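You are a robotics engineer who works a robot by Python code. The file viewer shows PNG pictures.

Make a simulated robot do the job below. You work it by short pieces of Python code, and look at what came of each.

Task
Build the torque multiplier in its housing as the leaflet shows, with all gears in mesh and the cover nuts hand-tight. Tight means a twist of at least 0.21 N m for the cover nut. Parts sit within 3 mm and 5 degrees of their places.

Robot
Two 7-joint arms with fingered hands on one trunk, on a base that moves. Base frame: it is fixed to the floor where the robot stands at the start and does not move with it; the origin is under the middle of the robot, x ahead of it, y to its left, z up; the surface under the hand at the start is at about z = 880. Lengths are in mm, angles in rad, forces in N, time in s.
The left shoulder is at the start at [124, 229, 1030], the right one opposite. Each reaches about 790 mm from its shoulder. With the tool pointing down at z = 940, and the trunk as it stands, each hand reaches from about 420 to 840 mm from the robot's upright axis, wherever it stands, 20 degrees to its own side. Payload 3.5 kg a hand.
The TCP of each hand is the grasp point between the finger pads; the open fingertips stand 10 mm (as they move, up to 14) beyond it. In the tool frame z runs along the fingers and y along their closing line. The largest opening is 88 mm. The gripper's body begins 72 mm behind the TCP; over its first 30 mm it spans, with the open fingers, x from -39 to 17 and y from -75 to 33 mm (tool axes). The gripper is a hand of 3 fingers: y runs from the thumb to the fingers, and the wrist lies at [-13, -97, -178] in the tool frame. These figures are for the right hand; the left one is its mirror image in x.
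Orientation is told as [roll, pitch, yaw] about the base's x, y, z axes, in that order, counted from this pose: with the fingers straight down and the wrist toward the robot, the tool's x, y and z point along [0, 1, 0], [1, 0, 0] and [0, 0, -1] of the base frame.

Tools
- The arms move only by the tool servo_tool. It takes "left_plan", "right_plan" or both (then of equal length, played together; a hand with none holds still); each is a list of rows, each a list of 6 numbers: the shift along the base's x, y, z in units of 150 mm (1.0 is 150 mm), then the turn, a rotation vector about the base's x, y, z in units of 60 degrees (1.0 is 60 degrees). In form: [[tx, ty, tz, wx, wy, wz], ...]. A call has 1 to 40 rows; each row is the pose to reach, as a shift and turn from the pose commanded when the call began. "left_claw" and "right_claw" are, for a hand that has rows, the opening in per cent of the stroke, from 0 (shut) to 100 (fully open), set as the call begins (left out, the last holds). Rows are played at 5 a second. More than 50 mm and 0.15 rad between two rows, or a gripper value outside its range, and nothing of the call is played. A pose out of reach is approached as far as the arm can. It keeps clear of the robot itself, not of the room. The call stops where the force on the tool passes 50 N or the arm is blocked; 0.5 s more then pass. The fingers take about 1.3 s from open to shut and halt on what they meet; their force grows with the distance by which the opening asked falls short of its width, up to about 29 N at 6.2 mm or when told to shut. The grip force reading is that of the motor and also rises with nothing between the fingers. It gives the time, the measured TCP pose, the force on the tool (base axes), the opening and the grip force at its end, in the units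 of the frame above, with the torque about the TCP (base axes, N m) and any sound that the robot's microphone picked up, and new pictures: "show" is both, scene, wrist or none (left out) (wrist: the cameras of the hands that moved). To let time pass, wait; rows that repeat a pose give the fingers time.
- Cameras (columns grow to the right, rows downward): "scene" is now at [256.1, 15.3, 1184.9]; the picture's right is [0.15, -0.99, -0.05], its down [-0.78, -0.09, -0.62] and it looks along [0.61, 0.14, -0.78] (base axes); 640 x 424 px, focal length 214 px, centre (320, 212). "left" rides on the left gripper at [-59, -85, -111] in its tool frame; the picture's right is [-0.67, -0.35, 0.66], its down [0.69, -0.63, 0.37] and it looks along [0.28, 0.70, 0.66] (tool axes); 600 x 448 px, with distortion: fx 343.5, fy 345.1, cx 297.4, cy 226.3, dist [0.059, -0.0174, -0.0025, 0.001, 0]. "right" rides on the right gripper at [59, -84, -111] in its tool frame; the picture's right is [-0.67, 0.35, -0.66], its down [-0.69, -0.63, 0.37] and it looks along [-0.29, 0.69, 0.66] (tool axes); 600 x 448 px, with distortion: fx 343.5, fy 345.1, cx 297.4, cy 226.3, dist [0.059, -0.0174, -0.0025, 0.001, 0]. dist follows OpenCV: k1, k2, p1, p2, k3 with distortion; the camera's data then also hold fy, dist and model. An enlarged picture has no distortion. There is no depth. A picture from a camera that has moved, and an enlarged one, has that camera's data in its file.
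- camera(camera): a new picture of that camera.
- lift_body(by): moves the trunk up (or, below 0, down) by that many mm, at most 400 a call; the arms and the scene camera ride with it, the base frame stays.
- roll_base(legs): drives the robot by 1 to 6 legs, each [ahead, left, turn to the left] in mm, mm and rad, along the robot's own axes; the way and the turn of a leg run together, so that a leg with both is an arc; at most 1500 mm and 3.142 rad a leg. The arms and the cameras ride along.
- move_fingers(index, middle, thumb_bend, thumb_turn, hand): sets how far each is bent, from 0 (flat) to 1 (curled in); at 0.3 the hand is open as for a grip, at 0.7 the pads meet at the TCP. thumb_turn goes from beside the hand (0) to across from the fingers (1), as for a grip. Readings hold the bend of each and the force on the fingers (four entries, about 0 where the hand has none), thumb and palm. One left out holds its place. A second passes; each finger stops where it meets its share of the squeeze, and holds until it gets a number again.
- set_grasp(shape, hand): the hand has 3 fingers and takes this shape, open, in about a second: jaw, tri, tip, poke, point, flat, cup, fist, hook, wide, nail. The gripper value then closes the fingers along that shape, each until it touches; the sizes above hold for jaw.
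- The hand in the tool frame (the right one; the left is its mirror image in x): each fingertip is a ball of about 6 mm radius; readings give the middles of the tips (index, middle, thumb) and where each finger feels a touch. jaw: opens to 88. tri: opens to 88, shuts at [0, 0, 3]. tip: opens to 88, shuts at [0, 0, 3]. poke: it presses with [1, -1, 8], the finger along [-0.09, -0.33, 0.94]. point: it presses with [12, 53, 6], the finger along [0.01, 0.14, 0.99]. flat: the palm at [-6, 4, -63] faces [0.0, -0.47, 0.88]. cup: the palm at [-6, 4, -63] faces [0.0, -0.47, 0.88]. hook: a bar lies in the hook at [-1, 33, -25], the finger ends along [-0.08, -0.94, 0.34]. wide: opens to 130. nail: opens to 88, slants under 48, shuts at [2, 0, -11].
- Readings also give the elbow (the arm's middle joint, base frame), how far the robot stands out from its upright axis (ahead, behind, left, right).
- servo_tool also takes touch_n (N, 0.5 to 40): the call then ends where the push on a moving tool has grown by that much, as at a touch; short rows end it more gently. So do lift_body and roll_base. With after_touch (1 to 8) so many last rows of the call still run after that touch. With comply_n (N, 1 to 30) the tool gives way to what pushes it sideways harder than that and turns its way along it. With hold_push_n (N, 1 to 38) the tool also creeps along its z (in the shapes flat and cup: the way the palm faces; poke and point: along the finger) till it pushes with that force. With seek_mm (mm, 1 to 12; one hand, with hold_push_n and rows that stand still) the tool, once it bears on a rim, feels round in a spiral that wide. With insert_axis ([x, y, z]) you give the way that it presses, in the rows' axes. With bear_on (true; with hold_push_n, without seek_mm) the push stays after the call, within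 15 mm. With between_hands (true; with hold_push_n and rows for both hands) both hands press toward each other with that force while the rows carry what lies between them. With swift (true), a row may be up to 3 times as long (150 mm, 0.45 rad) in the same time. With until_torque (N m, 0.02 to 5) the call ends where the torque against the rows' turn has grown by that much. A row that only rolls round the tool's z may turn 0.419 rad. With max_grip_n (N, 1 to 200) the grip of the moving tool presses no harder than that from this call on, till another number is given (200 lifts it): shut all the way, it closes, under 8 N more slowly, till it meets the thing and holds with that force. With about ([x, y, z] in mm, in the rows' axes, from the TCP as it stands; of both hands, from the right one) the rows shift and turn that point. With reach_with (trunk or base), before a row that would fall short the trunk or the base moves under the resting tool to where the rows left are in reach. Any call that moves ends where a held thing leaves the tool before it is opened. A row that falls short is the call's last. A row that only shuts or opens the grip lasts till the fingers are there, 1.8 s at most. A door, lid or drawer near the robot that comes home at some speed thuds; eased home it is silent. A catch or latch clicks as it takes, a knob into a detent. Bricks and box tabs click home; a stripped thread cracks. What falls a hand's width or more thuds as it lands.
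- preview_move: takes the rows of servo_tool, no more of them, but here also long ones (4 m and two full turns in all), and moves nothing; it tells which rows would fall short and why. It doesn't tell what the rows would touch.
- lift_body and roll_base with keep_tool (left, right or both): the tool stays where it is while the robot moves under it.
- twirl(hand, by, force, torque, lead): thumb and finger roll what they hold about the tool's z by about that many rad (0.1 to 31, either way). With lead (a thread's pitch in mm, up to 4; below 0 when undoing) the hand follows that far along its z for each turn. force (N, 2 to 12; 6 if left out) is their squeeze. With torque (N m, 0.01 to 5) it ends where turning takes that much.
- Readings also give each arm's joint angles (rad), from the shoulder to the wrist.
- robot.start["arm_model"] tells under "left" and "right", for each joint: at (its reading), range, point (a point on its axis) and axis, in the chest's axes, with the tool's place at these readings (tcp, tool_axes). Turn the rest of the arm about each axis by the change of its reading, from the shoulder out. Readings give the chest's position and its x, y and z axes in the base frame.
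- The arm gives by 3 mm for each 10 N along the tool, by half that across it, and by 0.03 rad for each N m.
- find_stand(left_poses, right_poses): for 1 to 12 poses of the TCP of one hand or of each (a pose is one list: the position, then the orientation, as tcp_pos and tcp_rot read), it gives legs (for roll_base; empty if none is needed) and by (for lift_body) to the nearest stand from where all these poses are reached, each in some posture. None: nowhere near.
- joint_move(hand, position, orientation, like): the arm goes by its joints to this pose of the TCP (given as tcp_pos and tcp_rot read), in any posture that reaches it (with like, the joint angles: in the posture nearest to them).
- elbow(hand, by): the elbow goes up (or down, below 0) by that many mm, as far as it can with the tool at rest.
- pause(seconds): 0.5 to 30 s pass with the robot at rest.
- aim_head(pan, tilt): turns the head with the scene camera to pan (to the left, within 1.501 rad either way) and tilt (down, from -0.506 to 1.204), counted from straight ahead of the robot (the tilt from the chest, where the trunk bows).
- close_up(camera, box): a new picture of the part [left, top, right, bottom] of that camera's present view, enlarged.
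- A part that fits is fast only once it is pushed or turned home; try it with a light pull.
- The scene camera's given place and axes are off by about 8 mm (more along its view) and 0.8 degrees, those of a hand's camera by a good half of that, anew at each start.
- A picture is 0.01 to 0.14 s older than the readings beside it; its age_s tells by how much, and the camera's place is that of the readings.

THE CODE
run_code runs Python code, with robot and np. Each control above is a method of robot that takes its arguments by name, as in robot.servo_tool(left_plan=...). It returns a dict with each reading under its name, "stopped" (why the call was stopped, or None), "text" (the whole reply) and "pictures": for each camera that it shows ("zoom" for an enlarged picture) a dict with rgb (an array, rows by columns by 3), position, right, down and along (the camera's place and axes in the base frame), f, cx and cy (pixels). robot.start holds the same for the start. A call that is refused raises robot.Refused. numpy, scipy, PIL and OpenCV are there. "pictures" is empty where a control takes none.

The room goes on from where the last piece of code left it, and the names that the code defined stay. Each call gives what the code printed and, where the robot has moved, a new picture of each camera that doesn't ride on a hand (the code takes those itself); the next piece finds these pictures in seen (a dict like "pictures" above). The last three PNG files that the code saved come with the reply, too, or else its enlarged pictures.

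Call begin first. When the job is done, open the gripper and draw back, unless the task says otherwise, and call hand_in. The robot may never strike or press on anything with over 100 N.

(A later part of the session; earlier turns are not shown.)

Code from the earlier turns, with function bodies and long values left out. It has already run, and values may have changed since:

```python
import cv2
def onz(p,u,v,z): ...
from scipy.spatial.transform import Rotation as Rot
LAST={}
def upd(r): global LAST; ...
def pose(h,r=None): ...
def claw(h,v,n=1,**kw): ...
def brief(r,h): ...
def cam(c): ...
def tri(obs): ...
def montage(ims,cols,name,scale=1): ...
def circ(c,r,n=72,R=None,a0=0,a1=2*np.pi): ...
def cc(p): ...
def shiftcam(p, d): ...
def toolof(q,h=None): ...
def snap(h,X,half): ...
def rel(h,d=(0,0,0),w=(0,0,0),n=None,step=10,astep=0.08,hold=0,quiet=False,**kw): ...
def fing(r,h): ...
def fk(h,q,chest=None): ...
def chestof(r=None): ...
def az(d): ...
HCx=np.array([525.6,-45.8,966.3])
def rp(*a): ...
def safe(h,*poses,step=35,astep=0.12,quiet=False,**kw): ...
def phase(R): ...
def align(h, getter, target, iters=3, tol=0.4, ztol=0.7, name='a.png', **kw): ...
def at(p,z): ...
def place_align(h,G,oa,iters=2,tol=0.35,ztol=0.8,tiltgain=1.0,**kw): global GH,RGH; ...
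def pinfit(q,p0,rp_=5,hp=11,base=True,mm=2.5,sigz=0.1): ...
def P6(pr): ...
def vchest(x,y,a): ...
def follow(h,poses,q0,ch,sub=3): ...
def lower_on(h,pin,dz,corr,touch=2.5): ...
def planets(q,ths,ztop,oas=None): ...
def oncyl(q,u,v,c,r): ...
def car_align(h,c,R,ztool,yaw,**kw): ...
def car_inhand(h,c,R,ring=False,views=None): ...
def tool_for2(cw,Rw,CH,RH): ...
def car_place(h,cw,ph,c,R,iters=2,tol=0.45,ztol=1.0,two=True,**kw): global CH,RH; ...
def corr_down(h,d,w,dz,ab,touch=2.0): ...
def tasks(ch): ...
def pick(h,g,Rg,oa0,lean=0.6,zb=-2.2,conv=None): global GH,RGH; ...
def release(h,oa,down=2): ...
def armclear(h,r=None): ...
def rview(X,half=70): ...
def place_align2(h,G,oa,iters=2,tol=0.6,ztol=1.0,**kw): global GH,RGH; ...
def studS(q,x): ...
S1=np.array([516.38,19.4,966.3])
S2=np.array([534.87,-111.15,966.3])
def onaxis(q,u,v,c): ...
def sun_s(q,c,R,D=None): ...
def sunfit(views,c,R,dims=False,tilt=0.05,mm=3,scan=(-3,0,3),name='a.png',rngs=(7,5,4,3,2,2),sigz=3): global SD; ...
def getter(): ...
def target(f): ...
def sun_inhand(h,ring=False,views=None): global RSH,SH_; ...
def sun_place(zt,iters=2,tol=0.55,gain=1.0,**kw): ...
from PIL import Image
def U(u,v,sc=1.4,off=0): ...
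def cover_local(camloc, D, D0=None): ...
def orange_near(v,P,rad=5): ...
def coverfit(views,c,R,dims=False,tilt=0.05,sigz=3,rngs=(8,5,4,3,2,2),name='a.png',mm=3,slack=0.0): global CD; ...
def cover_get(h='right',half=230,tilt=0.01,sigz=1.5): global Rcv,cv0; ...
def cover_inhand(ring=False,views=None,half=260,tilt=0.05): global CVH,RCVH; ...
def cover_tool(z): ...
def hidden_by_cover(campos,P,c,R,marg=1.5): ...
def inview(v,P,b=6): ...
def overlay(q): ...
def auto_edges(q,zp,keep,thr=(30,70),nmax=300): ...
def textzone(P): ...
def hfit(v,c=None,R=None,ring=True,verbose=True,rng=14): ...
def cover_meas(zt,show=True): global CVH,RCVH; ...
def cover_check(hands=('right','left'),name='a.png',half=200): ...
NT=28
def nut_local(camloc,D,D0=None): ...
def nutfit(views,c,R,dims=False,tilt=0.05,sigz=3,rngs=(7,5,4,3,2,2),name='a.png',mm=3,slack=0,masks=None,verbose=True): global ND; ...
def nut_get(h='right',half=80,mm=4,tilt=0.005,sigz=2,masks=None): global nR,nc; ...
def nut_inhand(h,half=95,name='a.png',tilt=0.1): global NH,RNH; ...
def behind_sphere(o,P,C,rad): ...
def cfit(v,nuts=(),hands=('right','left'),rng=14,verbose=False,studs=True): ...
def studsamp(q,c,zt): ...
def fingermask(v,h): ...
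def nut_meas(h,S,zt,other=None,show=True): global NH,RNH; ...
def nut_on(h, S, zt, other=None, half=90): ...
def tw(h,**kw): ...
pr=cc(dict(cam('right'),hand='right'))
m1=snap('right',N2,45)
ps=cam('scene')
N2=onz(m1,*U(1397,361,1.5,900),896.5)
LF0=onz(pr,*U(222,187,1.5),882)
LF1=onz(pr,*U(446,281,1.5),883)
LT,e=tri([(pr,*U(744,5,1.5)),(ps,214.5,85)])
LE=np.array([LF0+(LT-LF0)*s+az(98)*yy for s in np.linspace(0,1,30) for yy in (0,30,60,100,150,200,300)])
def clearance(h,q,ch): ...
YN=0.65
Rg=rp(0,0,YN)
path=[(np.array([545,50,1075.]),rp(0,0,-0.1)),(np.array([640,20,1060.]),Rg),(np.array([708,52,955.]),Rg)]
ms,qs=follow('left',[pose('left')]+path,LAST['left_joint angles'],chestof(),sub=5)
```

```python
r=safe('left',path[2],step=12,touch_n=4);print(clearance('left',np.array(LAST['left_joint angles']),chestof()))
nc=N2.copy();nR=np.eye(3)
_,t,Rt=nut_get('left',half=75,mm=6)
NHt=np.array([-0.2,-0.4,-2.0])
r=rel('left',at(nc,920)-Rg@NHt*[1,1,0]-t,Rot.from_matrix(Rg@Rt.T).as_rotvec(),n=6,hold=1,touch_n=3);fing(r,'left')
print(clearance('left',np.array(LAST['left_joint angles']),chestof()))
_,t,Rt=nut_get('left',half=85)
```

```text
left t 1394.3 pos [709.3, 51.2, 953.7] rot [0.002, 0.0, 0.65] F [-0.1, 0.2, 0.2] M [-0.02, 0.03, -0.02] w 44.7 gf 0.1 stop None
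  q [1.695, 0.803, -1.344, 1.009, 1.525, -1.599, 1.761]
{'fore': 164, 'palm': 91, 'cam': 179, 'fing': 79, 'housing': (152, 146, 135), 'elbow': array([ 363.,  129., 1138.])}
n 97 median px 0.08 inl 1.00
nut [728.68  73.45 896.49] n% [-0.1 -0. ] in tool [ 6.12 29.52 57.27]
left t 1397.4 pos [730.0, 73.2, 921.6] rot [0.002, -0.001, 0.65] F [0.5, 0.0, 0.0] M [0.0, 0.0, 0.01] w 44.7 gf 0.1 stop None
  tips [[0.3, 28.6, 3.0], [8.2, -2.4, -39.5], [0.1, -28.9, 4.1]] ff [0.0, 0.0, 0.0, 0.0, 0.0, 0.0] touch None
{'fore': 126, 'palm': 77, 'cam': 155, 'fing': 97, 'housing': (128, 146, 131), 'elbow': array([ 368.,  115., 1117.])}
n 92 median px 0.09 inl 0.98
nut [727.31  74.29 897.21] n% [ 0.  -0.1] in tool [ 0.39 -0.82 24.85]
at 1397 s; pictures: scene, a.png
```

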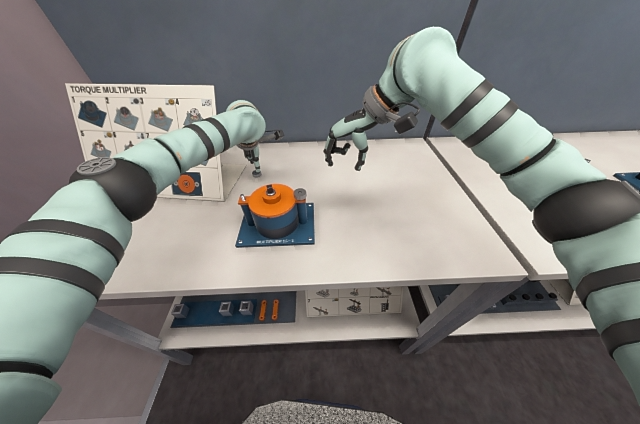

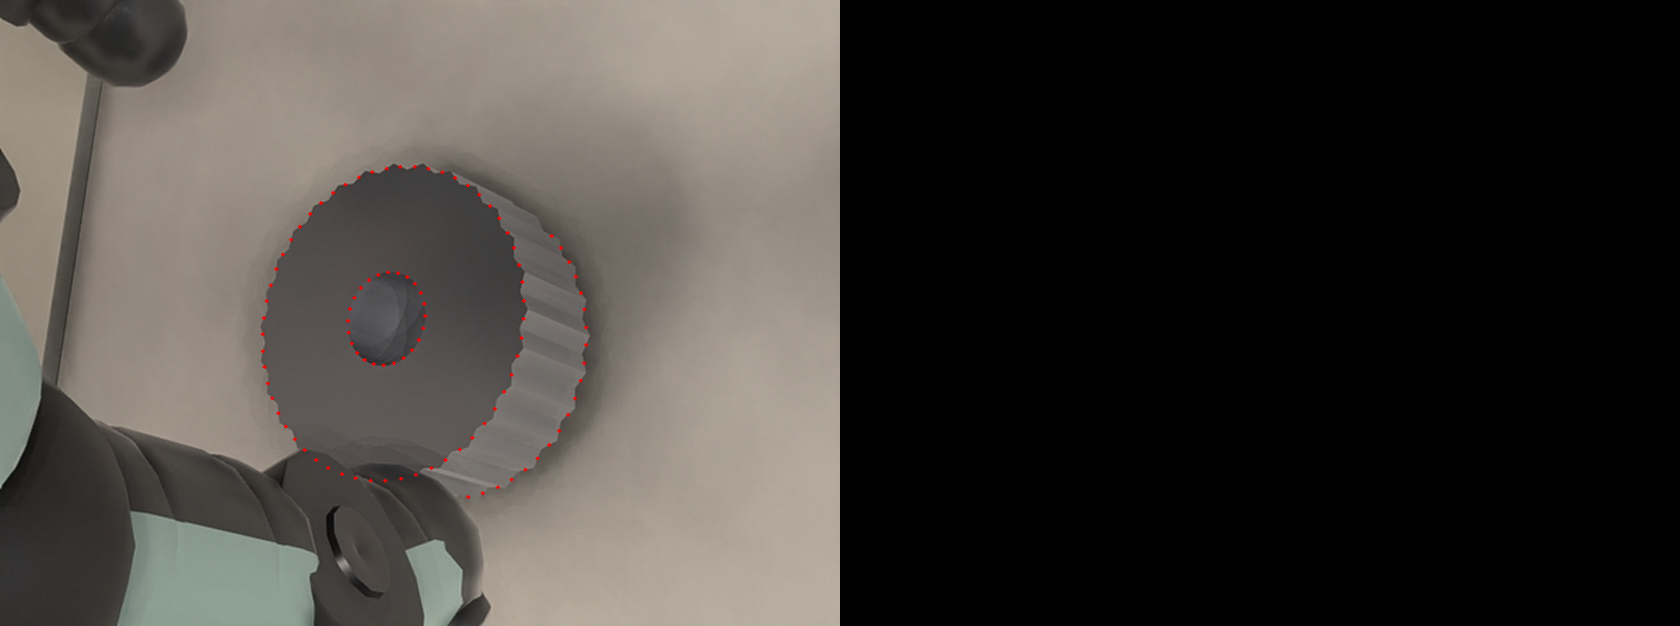

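```python
NHt=np.array([0.0,-0.5,-2.2])
r=rel('left',nc-Rg@NHt-t,Rot.from_matrix(Rg@Rt.T).as_rotvec(),n=7,hold=1,touch_n=2);fing(r,'left')
_=align('left',lambda:nut_get('left',half=95),lambda c:(c-Rg@NHt,Rg),iters=4,tol=0.6,ztol=0.8,touch_n=2)
print(clearance('left',np.array(LAST['left_joint angles']),chestof()))
Image.fromarray(cv2.resize(cam('right')['rgb'],None,fx=1.5,fy=1.5)).save('b.png')
```

```text
left t 1399.1 pos [727.1, 74.3, 894.8] rot [-0.003, 0.006, 0.65] F [0.4, -0.2, 0.5] M [-0.02, 0.04, -0.01] w 44.7 gf 0.0 stop None
  tips [[0.3, 28.6, 3.0], [8.2, -2.4, -39.5], [0.1, -28.9, 4.1]] ff [0.0, 0.0, 0.0, 0.0, 0.1, 0.0] touch None
n 99 median px 0.11 inl 1.00
nut [729.59  72.86 895.87] n% [-0.   0.1] in tool [-0.47  0.71 -2.53]
 err [1.25 0.37 0.33] [ 0.43 -0.    0.  ]
n 99 median px 0.09 inl 1.00
nut [728.48  73.09 895.53] n% [0.  0.1] in tool [ 0.16 -0.91 -2.85]
 err [-0.41 -0.12  0.66] [-0.06 -0.19  0.07]
{'fore': 119, 'palm': 82, 'cam': 157, 'fing': 105, 'housing': (107, 128, 117), 'elbow': array([ 369.,  112., 1102.])}
at 1400 s; pictures: scene, a.png, b.png
```

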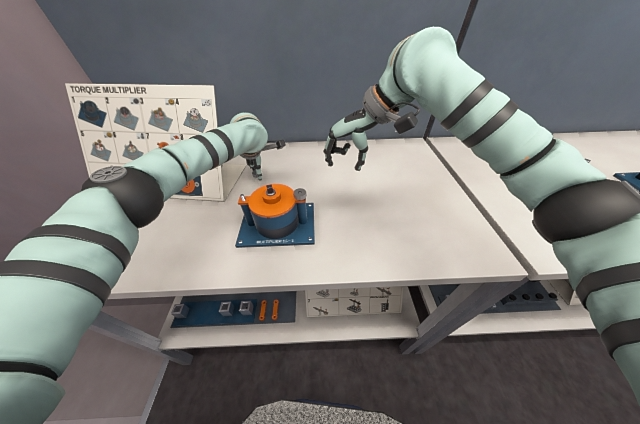

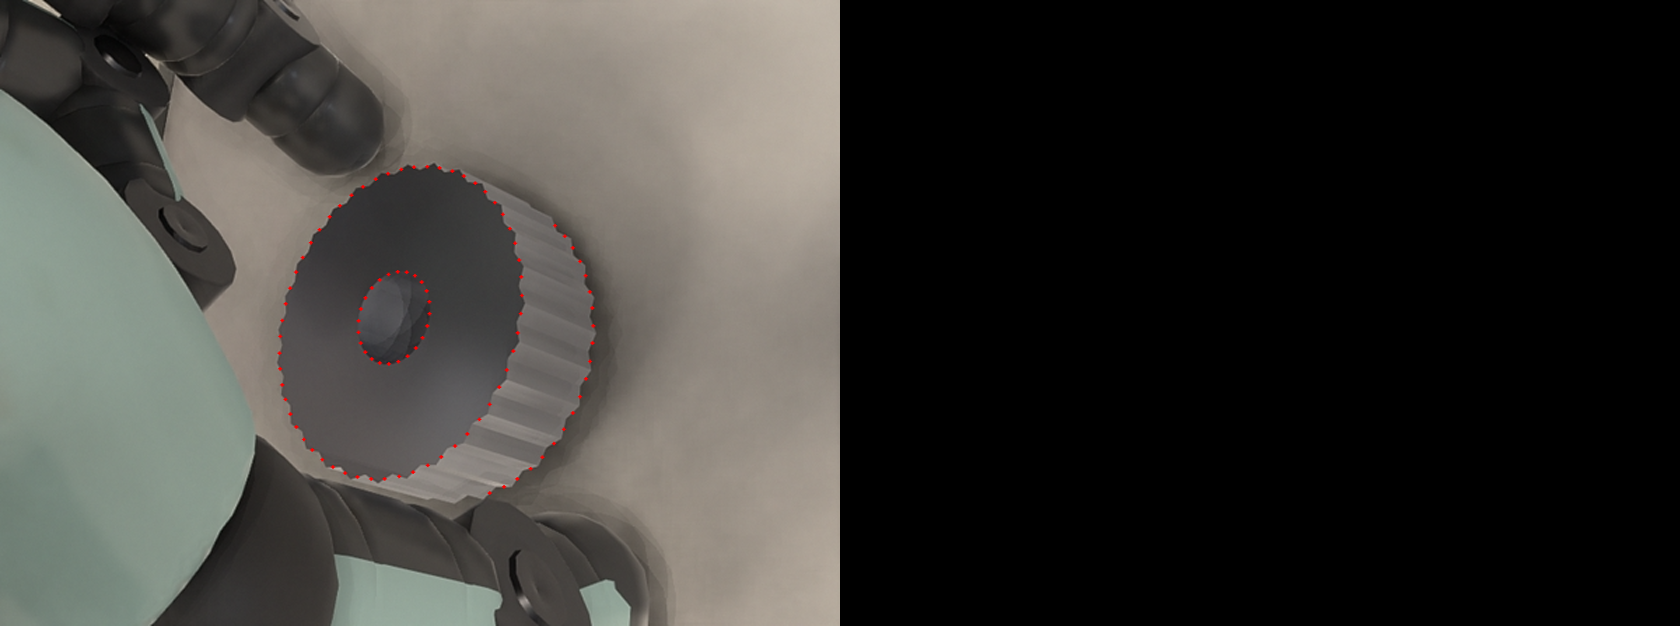

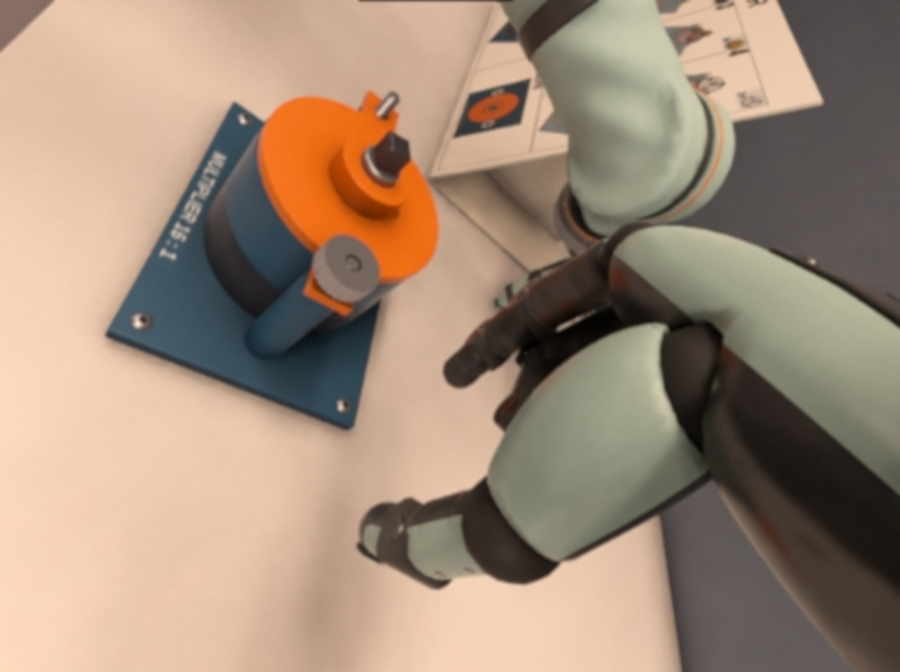

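```python
r=claw('left',39,n=2,max_grip_n=6)
r=claw('left',0,n=8,max_grip_n=6);brief(r,'left');fing(r,'left')
t,Rt=pose('left');NH=np.array([0.16,-0.9,-2.8]);RNH=Rt.T@nR
_=nut_inhand('left')
r=rel('left',[-2,-2,14],n=4,hold=2);fing(r,'left')
_=nut_inhand('left')
```

```text
left t 1402.9 pos [730.2, 74.4, 894.0] rot [0.003, 0.001, 0.649] F [-1.0, 0.0, 0.4] M [-0.02, -0.01, -0.01] w 26.1 gf 6.1 stop None
  tips [[0.8, 18.0, 2.6], [6.7, -3.2, -48.2], [-0.2, -20.2, 2.7]] ff [5.1, 0.0, 0.0, 0.1, 5.0, 0.1] touch [[-2.2, 13.8, 2.6], None, [-0.9, -14.9, 2.9]]
n 73 median px 0.07 inl 1.00
t 1402.9 nut [728.78  73.55 895.42] n% [0.1 0.1] in tool [ 0.12 -0.45 -2.82] [ 0.3 -0. ] phase 0.4
left t 1404.2 pos [728.8, 73.1, 906.8] rot [0.003, -0.001, 0.649] F [0.9, 0.2, -0.4] M [0.0, 0.03, 0.02] w 26.0 gf 5.7 stop None
  tips [[0.8, 18.0, 2.6], [6.7, -3.2, -48.2], [-0.2, -20.2, 2.7]] ff [5.0, 0.1, 0.0, 0.0, 5.2, 0.1] touch [[0.4, 15.2, 3.0], None, [0.0, -15.3, 3.2]]
n 71 median px 0.10 inl 1.00
t 1404.2 nut [727.28  73.71 910.04] n% [-0.2  0.4] in tool [ 0.12 -0.41 -2.77] [0.7 0.1] phase 0.4
at 1404 s; pictures: scene, a.png
```

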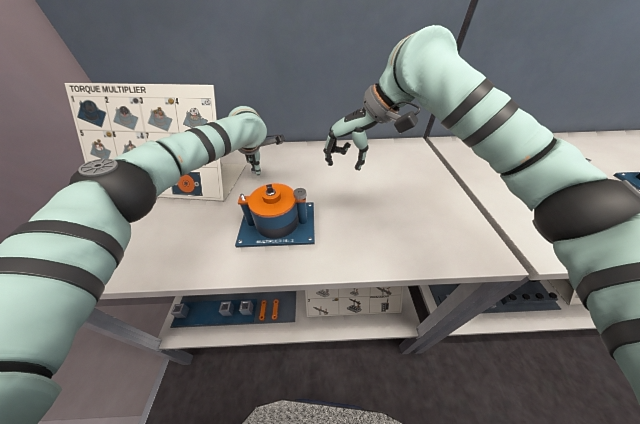

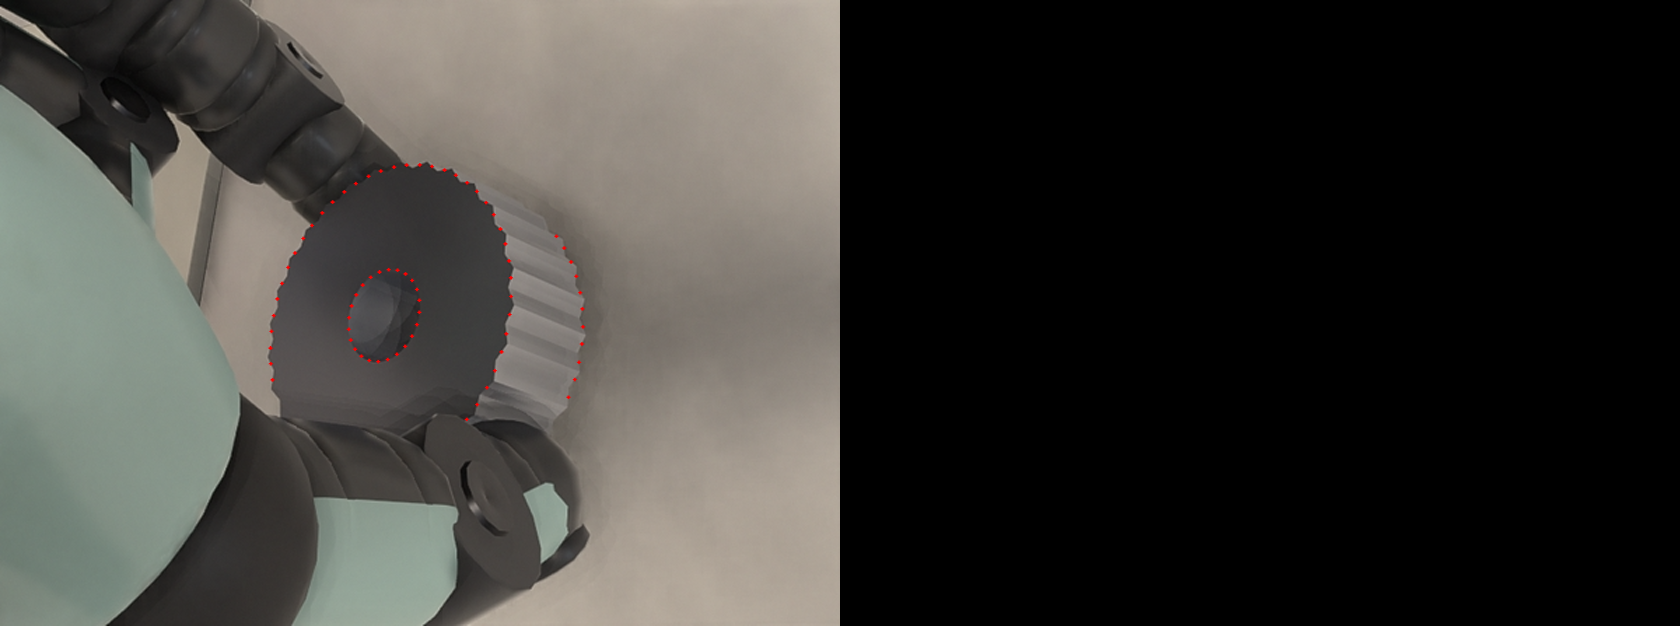

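```python
t,Rt=pose('left')
r=rel('left',np.array([708,50,955.])-t,n=6);fing(r,'left')
YS=0.1
path=[(np.array([640,20,1050.]),Rg),(np.array([560,25,1050.]),rp(0,0,0.25)),(at(S1,1032),rp(0,0,YS))]
ms,qs=follow('left',[pose('left')]+path,LAST['left_joint angles'],chestof(),sub=5);print(ms)
r=safe('left',*path,step=14,astep=0.07);fing(r,'left');armclear('left')
_=nut_inhand('left',name=None)
nc,nR,d,w,ab=nut_meas('left',S1,1007,'right')
```

```text
left t 1405.9 pos [706.5, 49.4, 956.3] rot [0.003, -0.001, 0.649] F [-0.5, 0.6, -0.6] M [0.02, -0.02, 0.01] w 26.0 gf 5.9 stop None
  tips [[0.8, 18.0, 2.6], [6.7, -3.2, -48.2], [-0.2, -20.2, 2.7]] ff [5.1, 0.0, 0.0, 0.0, 5.1, 0.0] touch [[-1.0, 15.1, 2.4], None, [0.1, -14.9, 2.8]]
[0.97 0.96 0.66 0.46]
left t 1410.8 pos [515.6, 20.3, 1032.7] rot [0.002, 0.004, 0.101] F [-0.2, -0.2, 0.1] M [0.01, 0.0, 0.03] w 26.3 gf 5.9 stop None
  q [1.696, 1.389, -1.19, 2.066, 1.747, -1.642, 1.714]
  tips [[0.8, 18.0, 2.6], [7.7, -2.1, -50.6], [-0.1, -19.7, 2.0]] ff [4.7, 0.0, 0.0, 0.0, 4.7, 0.0] touch [[-1.0, 14.8, 3.6], None, [0.4, -15.2, 2.1]]
 elbow [ 254.  261. 1192.] wrist [ 416.   24. 1214.] [('stud1', 195), ('stud2', 245), ('hub', 200), ('leaflet', 258)]
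n 76 median px 0.11 inl 0.99
t 1410.8 nut [ 515.33   20.5  1036.2 ] n% [1.5 0.6] in tool [ 0.28 -0.31 -2.68] [0.7 1.3] phase -32.1
 second view moves it by [-0.07 -0.15  0.46] miss [0.22, 0.22] n 97 score 7.4
t 1410.8 top z 1034.96 bottom-S [-1.88  0.17] top-S [-1.68  0.29] n% [1.3 0.8] in tool [ 0.27 -0.31 -2.7 ] phase -32.3
at 1411 s; pictures: scene, a.png
```

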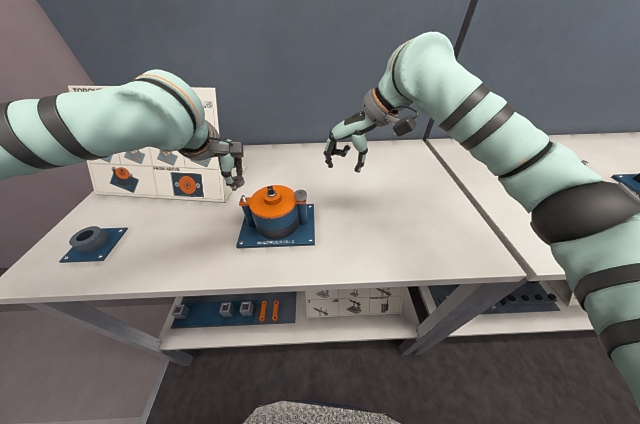

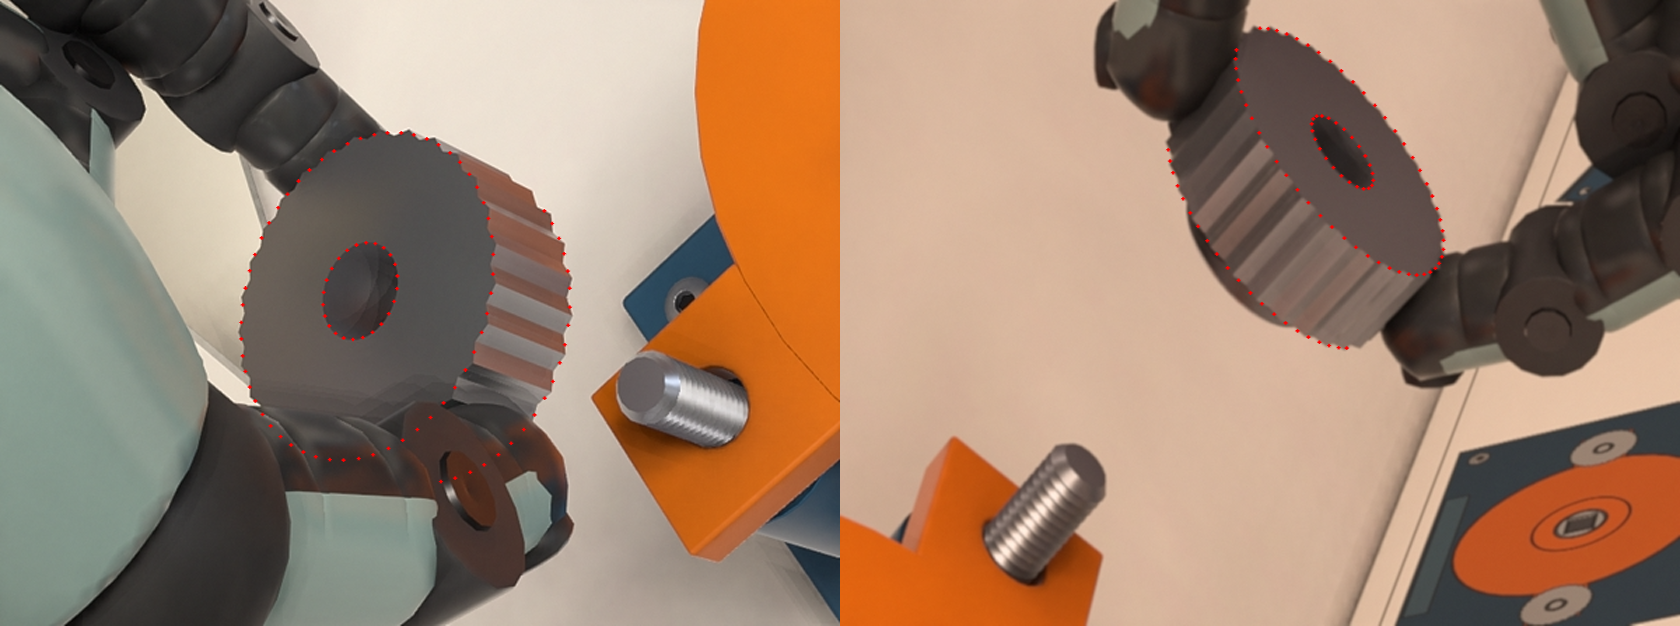

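```python
r=rel('left',d+[0,0,0.5],w,n=7,hold=1,about=[float(a) for a in ab],touch_n=2)
for it in range(3):
    nc,nR,d,w,ab=nut_meas('left',S1,1007,'right')
    if np.linalg.norm(d[:2])<1.1: break
    r=rel('left',d*[0.7,0.7,0.7],w*0.5,n=2,hold=1,about=[float(a) for a in ab],touch_n=2)
r=corr_down('left',d*[0.7,0.7,0],w*0.5,9,ab,touch=2.0)
nc,nR,d,w,ab=nut_meas('left',S1,1000,'right')
```

```text
left t 1412.8 pos [518.7, 18.7, 1005.6] rot [-0.001, -0.013, 0.1] F [-0.6, -0.5, -1.4] M [0.01, 0.0, 0.05] w 26.5 gf 5.8 stop None
 second view moves it by [0.08 0.02 0.18] miss [0.18, 0.18] n 95 score 7.4
t 1412.8 top z 1006.88 bottom-S [ 0.78 -2.34] top-S [ 0.67 -2.04] n% [-0.7  2. ] in tool [-0.38 -0.5  -2.65] phase -29.8
left t 1413.7 pos [519.4, 21.0, 1004.7] rot [0.016, -0.01, 0.101] F [-0.4, 1.1, -0.9] M [-0.02, 0.01, 0.0] w 26.9 gf 6.0 stop None
 second view moves it by [0.1  0.02 0.2 ] miss [0.22, 0.22] n 94 score 7.4
t 1413.7 top z 1007.56 bottom-S [-0.03  0.1 ] top-S [0.16 0.14] n% [1.3 0.3] in tool [-0.25 -0.37 -2.92] phase -30.2
left t 1416.3 pos [517.6, 20.1, 997.2] rot [0.016, -0.016, 0.103] F [-0.5, 0.5, 0.0] M [-0.03, -0.01, 0.01] w 26.1 gf 5.9 stop None
  tips [[-1.2, 17.3, 3.7], [7.7, -2.1, -50.6], [-0.1, -19.7, 3.0]] ff [5.0, 0.0, 0.0, 0.0, 5.2, 0.1] touch [[-1.5, 13.7, 3.2], None, [-0.5, -16.2, 2.9]]
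 second view moves it by [ 0.04 -0.02  0.28] miss [0.21, 0.21] n 96 score 7.4
t 1416.3 top z 998.82 bottom-S [-0.04 -0.07] top-S [-0.41 -0.1 ] n% [-2.4 -0.2] in tool [-0.21 -1.16 -2.73] phase -31.3
at 1416 s; pictures: scene, a.png
```

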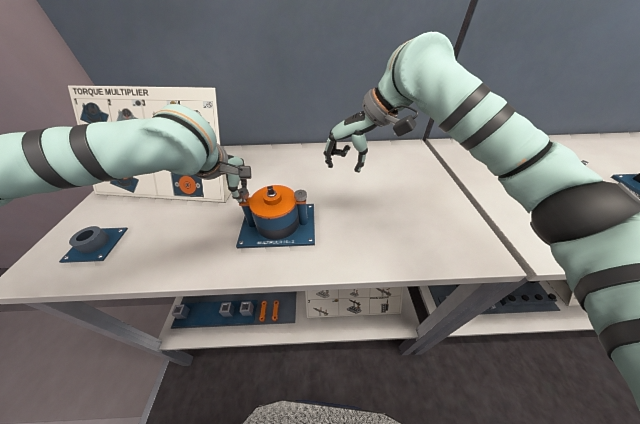

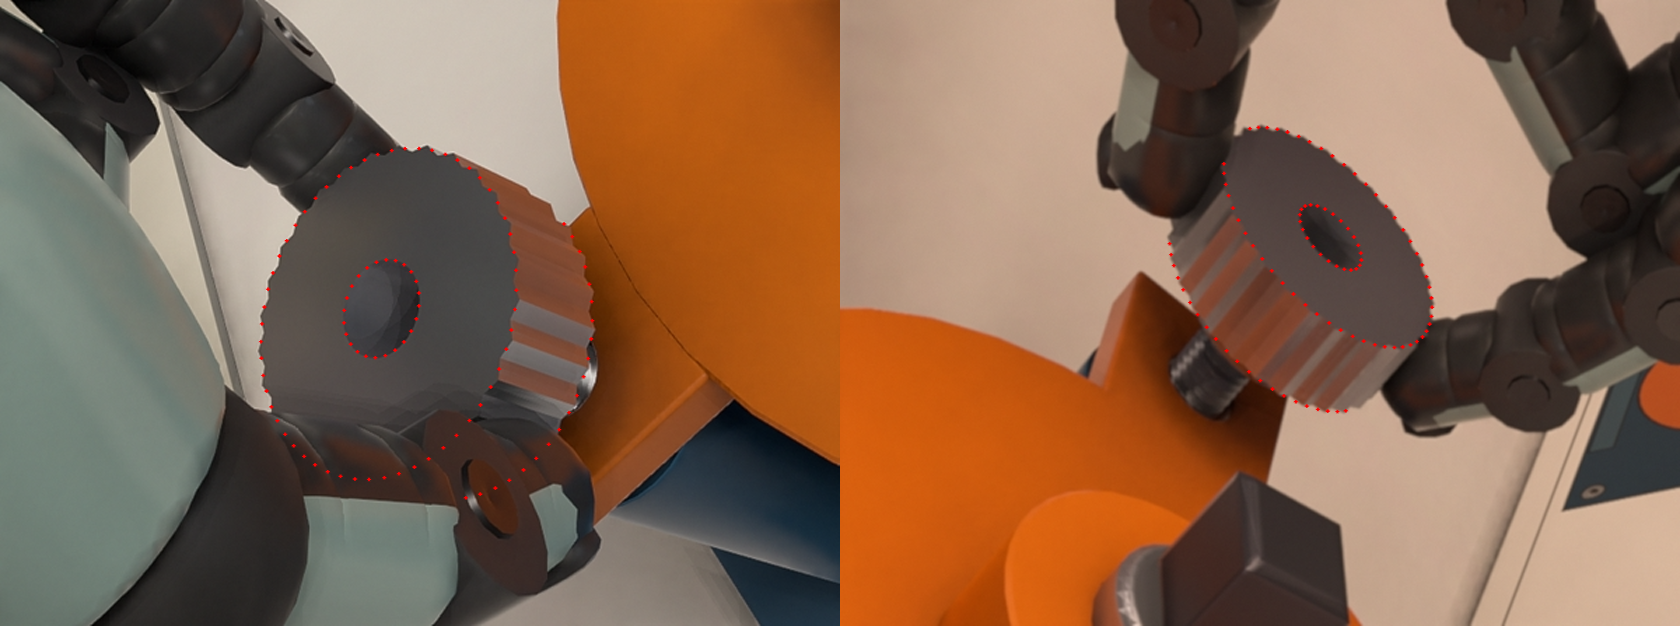

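```python
r=corr_down('left',d*[0.5,0.5,0],w*0.7,8,ab,touch=2.0)
nc,nR,d,w,ab=nut_meas('left',S1,994,'right')
```

```text
left t 1418.8 pos [517.9, 20.1, 991.5] rot [0.015, 0.002, 0.102] F [-1.7, -0.2, 0.3] M [-0.02, 0.02, -0.01] w 25.9 gf 6.1 stop stopped in row 10 (left hand): the force on the tool changed by as much as was asked; the commanded pose now lies on the row's line, as far along as the tool got
  tips [[-1.1, 16.7, 3.5], [7.7, -2.1, -50.6], [-1.4, -19.9, 2.9]] ff [4.9, 0.0, 0.2, 0.0, 5.6, 0.1] touch [[-1.4, 15.0, 2.3], None, [-0.6, -15.5, 3.2]]
 second view moves it by [ 0.01 -0.03  0.22] miss [0.15, 0.15] n 93 score 7.3
t 1418.8 top z 993.71 bottom-S [-0.68 -0.24] top-S [-0.7 -0.2] n% [-0.2  0.3] in tool [-0.15 -1.26 -2.95] phase -31.2
at 1419 s; pictures: scene, a.png
```

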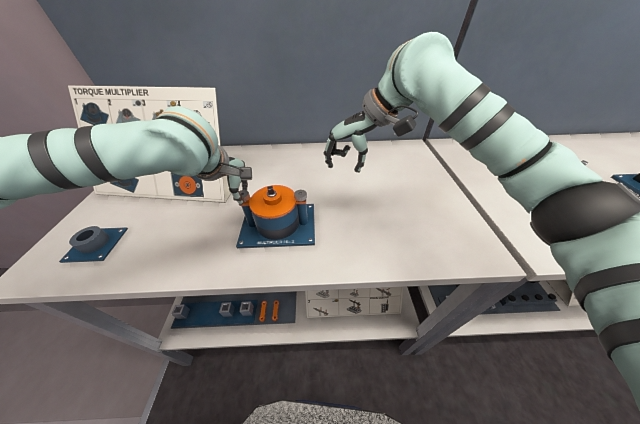

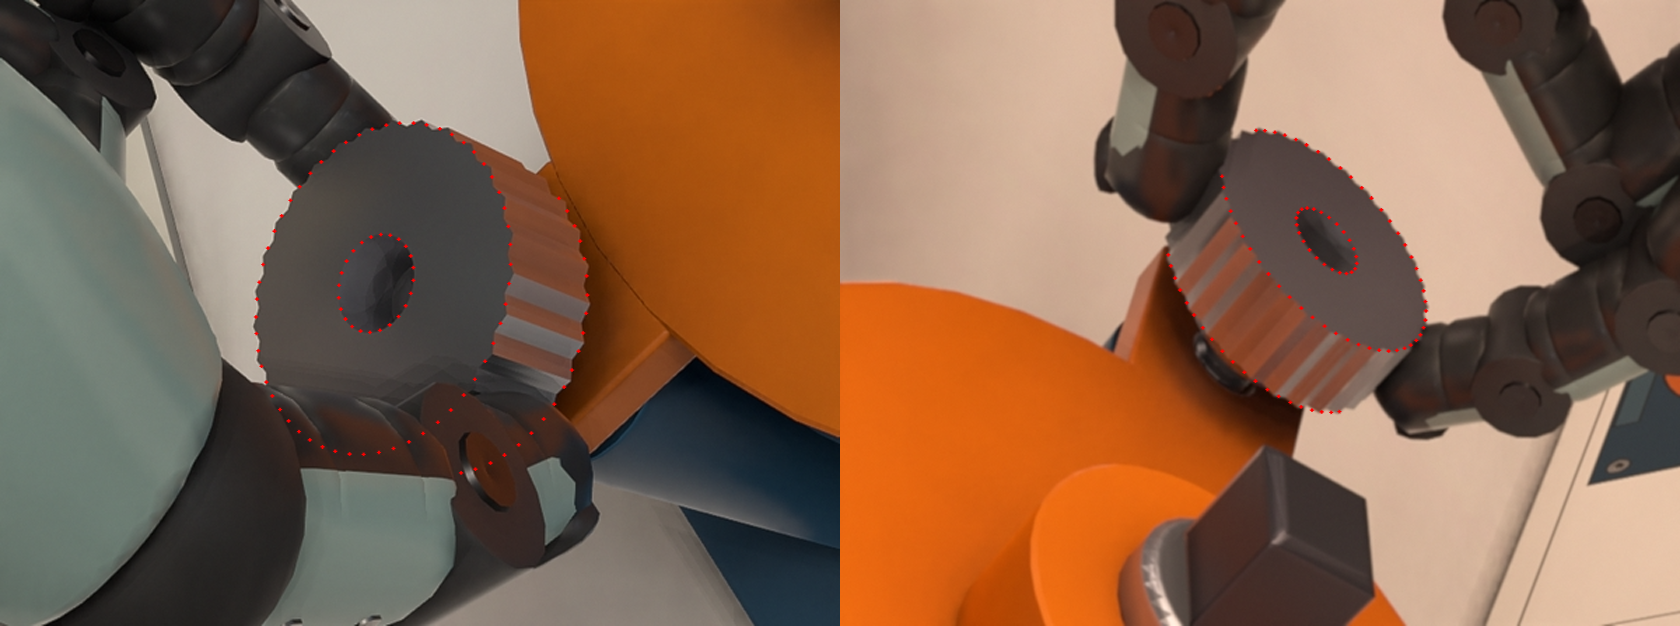

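```python
r=tw('left',by=6.3,lead=1.25,torque=0.12,force=6)
zn=nut_on('left',S1,992.4,'right')
```

```text
left t 1443.2 pos [518.7, 20.7, 990.1] rot [0.015, 0.002, 0.102] F [-0.2, -0.3, -0.1] M [0.02, 0.03, 0.0] w 35.4 gf 0.0 stop None
  tips [[0.7, 22.2, 3.0], [6.6, -0.8, -43.9], [-0.8, -24.9, 2.9]] ff [0.0, 0.0, 0.1, 0.0, 0.1, 0.0] touch None
['fingers rolled: 6.266', 'strokes: 12'] None
  left top z 991.09 off axis [-0.2   0.23] knurl phase 9.5 score 5.5
  right top z 992.00 off axis [-0.58  0.06] knurl phase 9.7 score 5.6
  both [ -0.71  -0.26 992.06]
at 1443 s; pictures: scene, a.png
```

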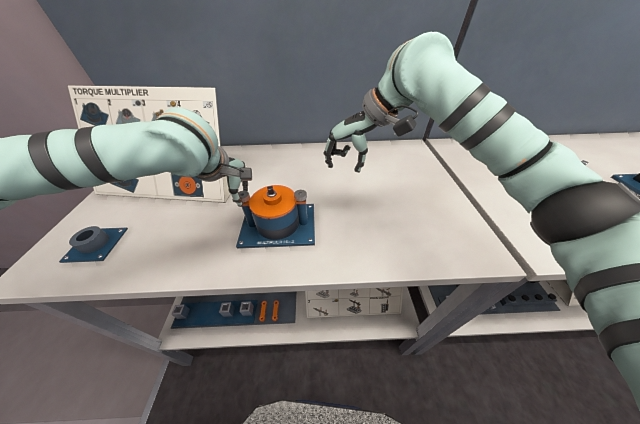

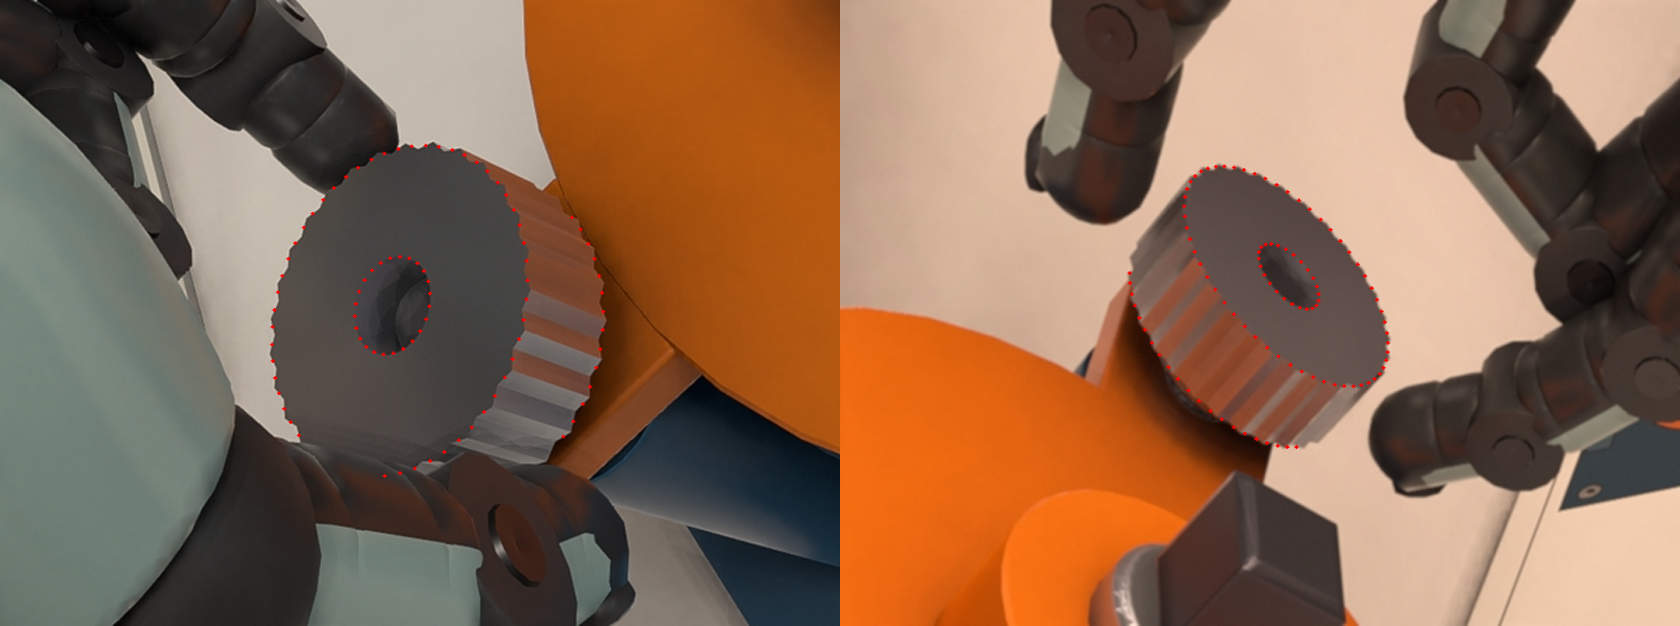

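```python
r=tw('left',by=17,lead=1.25,torque=0.12,force=6)
zn=nut_on('left',S1,988.8,'right')
```

```text
left t 1508.3 pos [518.0, 20.7, 987.5] rot [0.015, 0.012, -0.632] F [0.6, 0.5, 0.2] M [0.0, 0.0, -0.01] w 34.3 gf 0.0 stop the twist at the wrist rose to the torque asked for
  tips [[0.0, 23.5, 3.9], [7.0, -3.9, -40.9], [-1.1, -25.4, 3.4]] ff [0.0, 0.1, 0.1, 0.0, 0.0, 0.0] touch None
['fingers rolled: 13.998', 'strokes: 25', 'stopped: the twist at the wrist rose to the torque asked for'] the twist at the wrist rose to the torque asked for
  left top z 988.54 off axis [-0.   -0.07] knurl phase 3.4 score 5.8
  right top z 988.73 off axis [-0.59  0.06] knurl phase 4.0 score 5.6
  both [ -0.52  -0.1  988.93]
at 1508 s; pictures: scene, a.png
```

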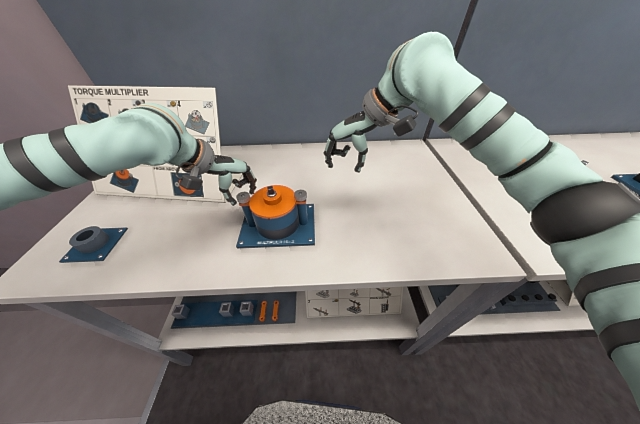

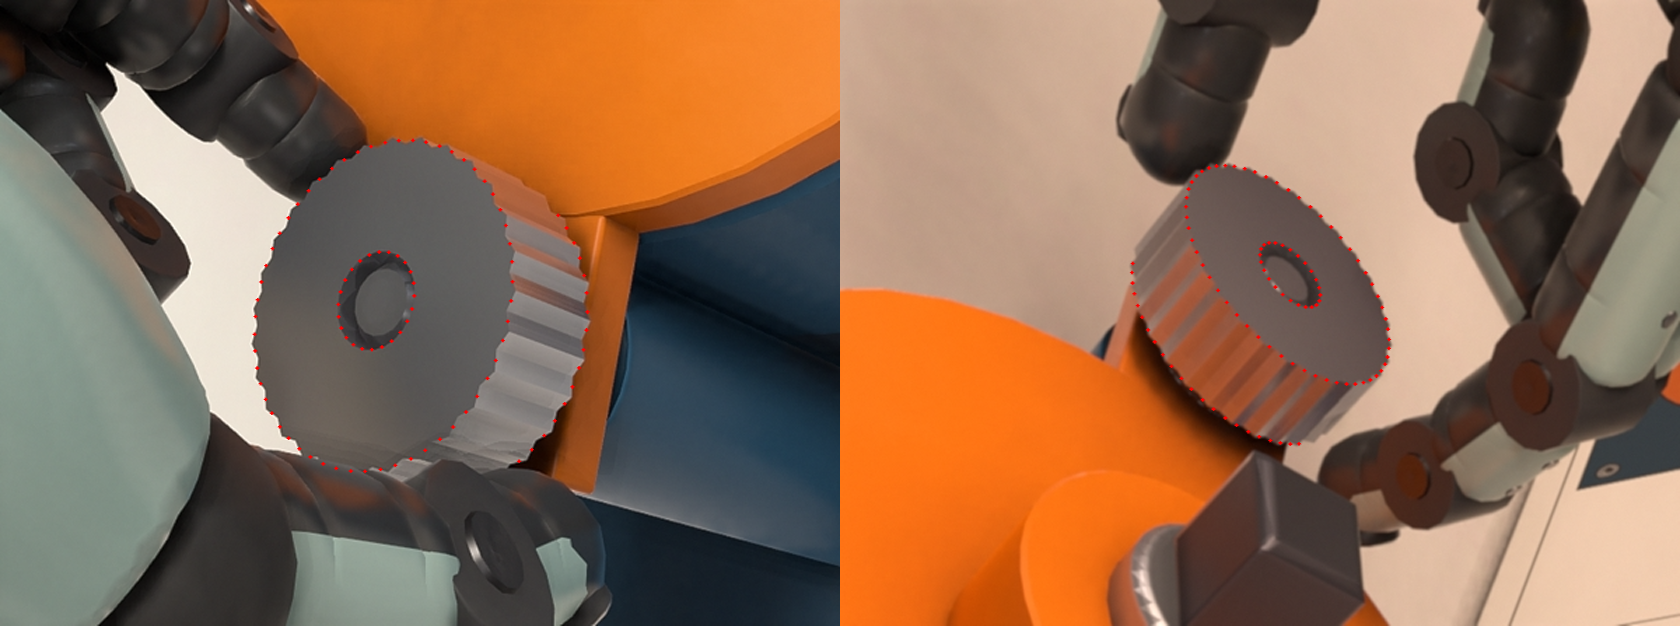

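```python
def seat_get(h,S,zt=988.6):
    c=at(S,zt);v=snap(h,at(HCx,978)+(S-HCx)*[0.6,0.6,0],200);q,x,Pq=cfit(v,[c])
    z=shiftcam(snap(h,c+[0,0,-6],90),x);z['hand']=h;t,Rt=toolof(q);best=None
    c,R=nutfit([z],c,np.eye(3),tilt=0.005,sigz=1.5,mm=2,masks=[fingermask(v,h)],verbose=False)
    print(' nut',c-at(S,0),'knurl phase %.2f'%(phase(R)%(360/NT)),'in tool',Rt.T@(c-t))
    return c,t,Rt
r=claw('left',52,n=2)
r=rel('left',[0,0,0],[0,0,0.7],n=8,hold=1,touch_n=3)
Rg=rp(0,0,0.07);NHt=np.array([0,-0.5,-2.3])
_=align('left',lambda:seat_get('left',S1),lambda c:(c-Rg@NHt,Rg),iters=3,tol=0.7,ztol=0.8,touch_n=3)
r=tw('left',by=3,torque=0.30,force=12)
_=seat_get('left',S1)
```

```text
left t 1511.4 pos [518.1, 21.2, 986.0] rot [0.015, 0.016, 0.073] F [-0.1, 0.8, 0.7] M [-0.02, 0.01, 0.01] w 45.9 gf 0.0 stop None
 nut [ -1.12  -0.33 988.8 ] knurl phase 3.95 in tool [-0.3  -2.03 -1.96]
 err [-1.47 -0.44 -0.31] [-0.71 -0.84 -0.23]
 nut [ -0.99  -0.25 988.77] knurl phase 3.80 in tool [-0.17 -0.47 -2.59]
 err [ 0.05 -0.18  0.29] [-0.17 -0.08 -0.31]
left t 1583.1 pos [519.4, 21.6, 986.2] rot [0.011, -0.008, 0.049] F [-0.6, 0.5, 0.1] M [-0.02, -0.02, 0.05] w 47.2 gf 0.0 stop the twist at the wrist rose to the torque asked for
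  tips [[0.3, 29.3, 2.7], [8.7, -3.4, -39.9], [-0.1, -29.6, 3.5]] ff [0.0, 0.1, 0.0, 0.0, 0.0, 0.0] touch None
['fingers rolled: 2.915', 'strokes: 8', 'stopped: the twist at the wrist rose to the torque asked for'] the twist at the wrist rose to the torque asked for
 nut [ -0.49  -0.24 988.8 ] knurl phase 10.44 in tool [-1.71 -1.99 -3.46]
at 1583 s; pictures: scene, a.png
```

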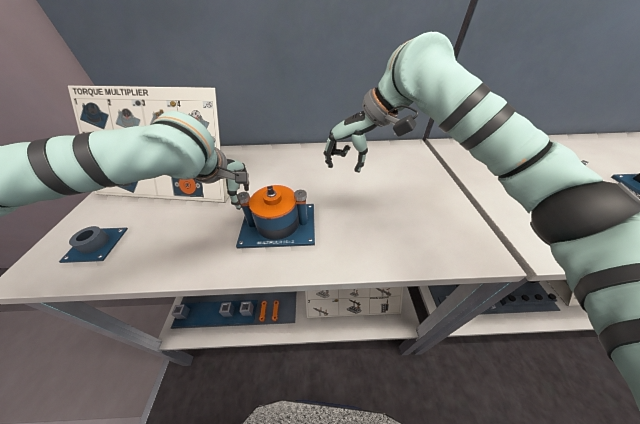

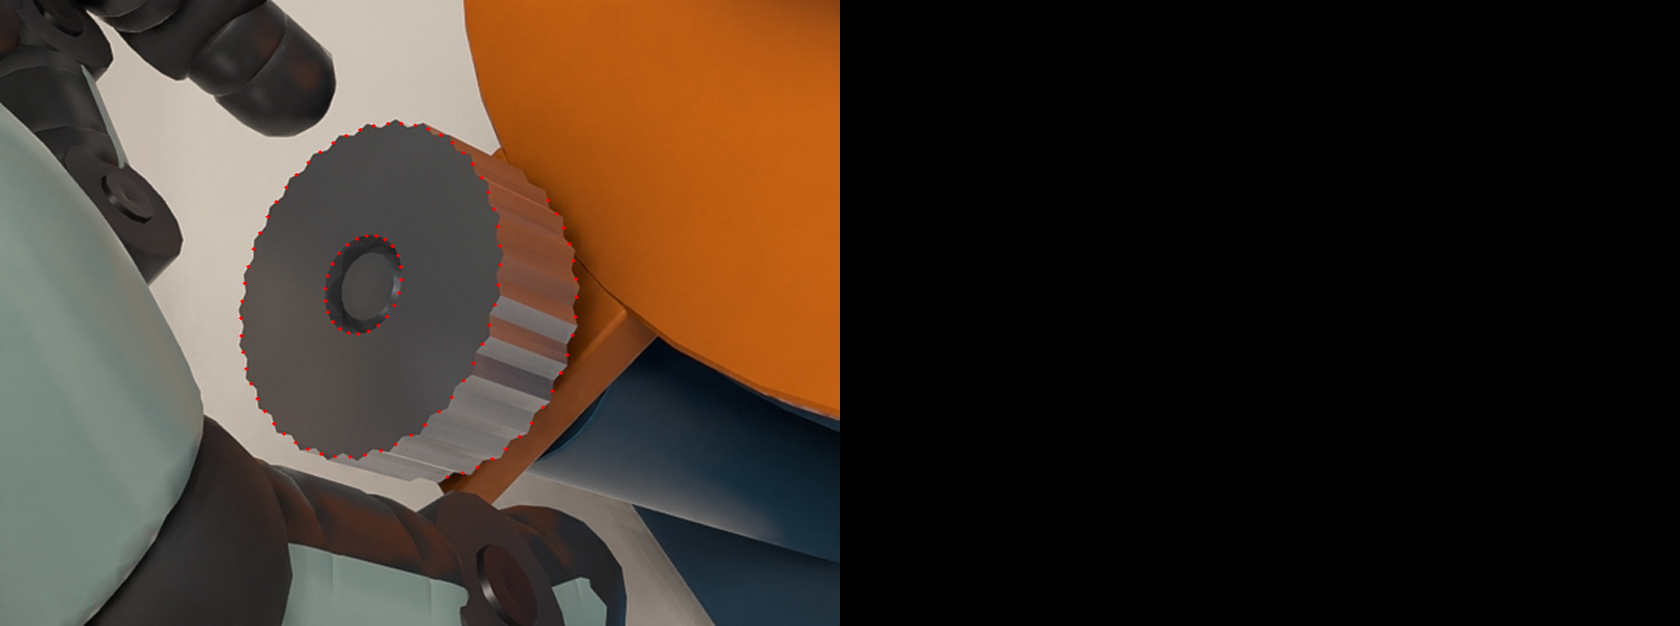

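```python
r=rel('left',[0,0,30],n=4)
r=upd(robot.set_grasp(shape='jaw',hand='left'))
r=claw('left',54,n=5);fing(r,'left')
Rg=rp(0,0,0.15);NHt=np.array([1.2,-0.5,-2.3])
t,Rt=pose('left')
r=rel('left',at(S1,988.6)-Rg@NHt-t,Rot.from_matrix(Rg@Rt.T).as_rotvec(),n=8,hold=1,touch_n=2);fing(r,'left')
_=align('left',lambda:seat_get('left',S1),lambda c:(c-Rg@NHt,Rg),iters=3,tol=0.7,ztol=0.8,touch_n=3)
```

```text
left t 1584.2 pos [518.0, 21.4, 1015.6] rot [0.011, -0.008, 0.049] F [0.7, 0.7, 0.2] M [0.0, 0.0, -0.02] w 47.2 gf 0.1 stop None
  tips [[-5.2, 29.3, 3.9], [8.7, 30.6, 3.9], [-0.1, -29.9, 3.0]] ff [0.0, 0.0, 0.1, 0.0, 0.1, 0.0] touch None
left t 1589.1 pos [516.5, 18.8, 985.9] rot [-0.003, 0.006, 0.144] F [0.7, -0.1, 0.1] M [-0.01, 0.0, -0.02] w 47.0 gf 0.2 stop None
  tips [[-5.2, 29.3, 3.9], [8.7, 30.6, 3.9], [-0.1, -29.9, 3.0]] ff [0.0, 0.0, 0.0, 0.0, 0.1, 0.0] touch None
 nut [ -0.9   -0.32 988.81] knurl phase 10.76 in tool [ 0.14  0.29 -2.57]
 err [ 0.95 -0.92  0.27] [ 0.21 -0.24  0.19]
 nut [ -0.88  -0.28 988.73] knurl phase 10.73 in tool [ 1.85  0.02 -2.39]
 err [0.4  0.73 0.08] [ 0.29  0.22 -0.28]
 nut [ -0.49  -0.26 988.84] knurl phase 10.43 in tool [ 1.77 -1.7  -1.53]
 err [-1.26  0.4  -0.76] [-0.25 -0.01  0.53]
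 nut [ -0.92  -0.31 988.77] knurl phase 10.79 in tool [ 0.81 -0.22 -2.19]
 err [ 0.33 -0.35 -0.11] [-0.11 -0.   -0.26]
at 1592 s; pictures: scene, a.png
```

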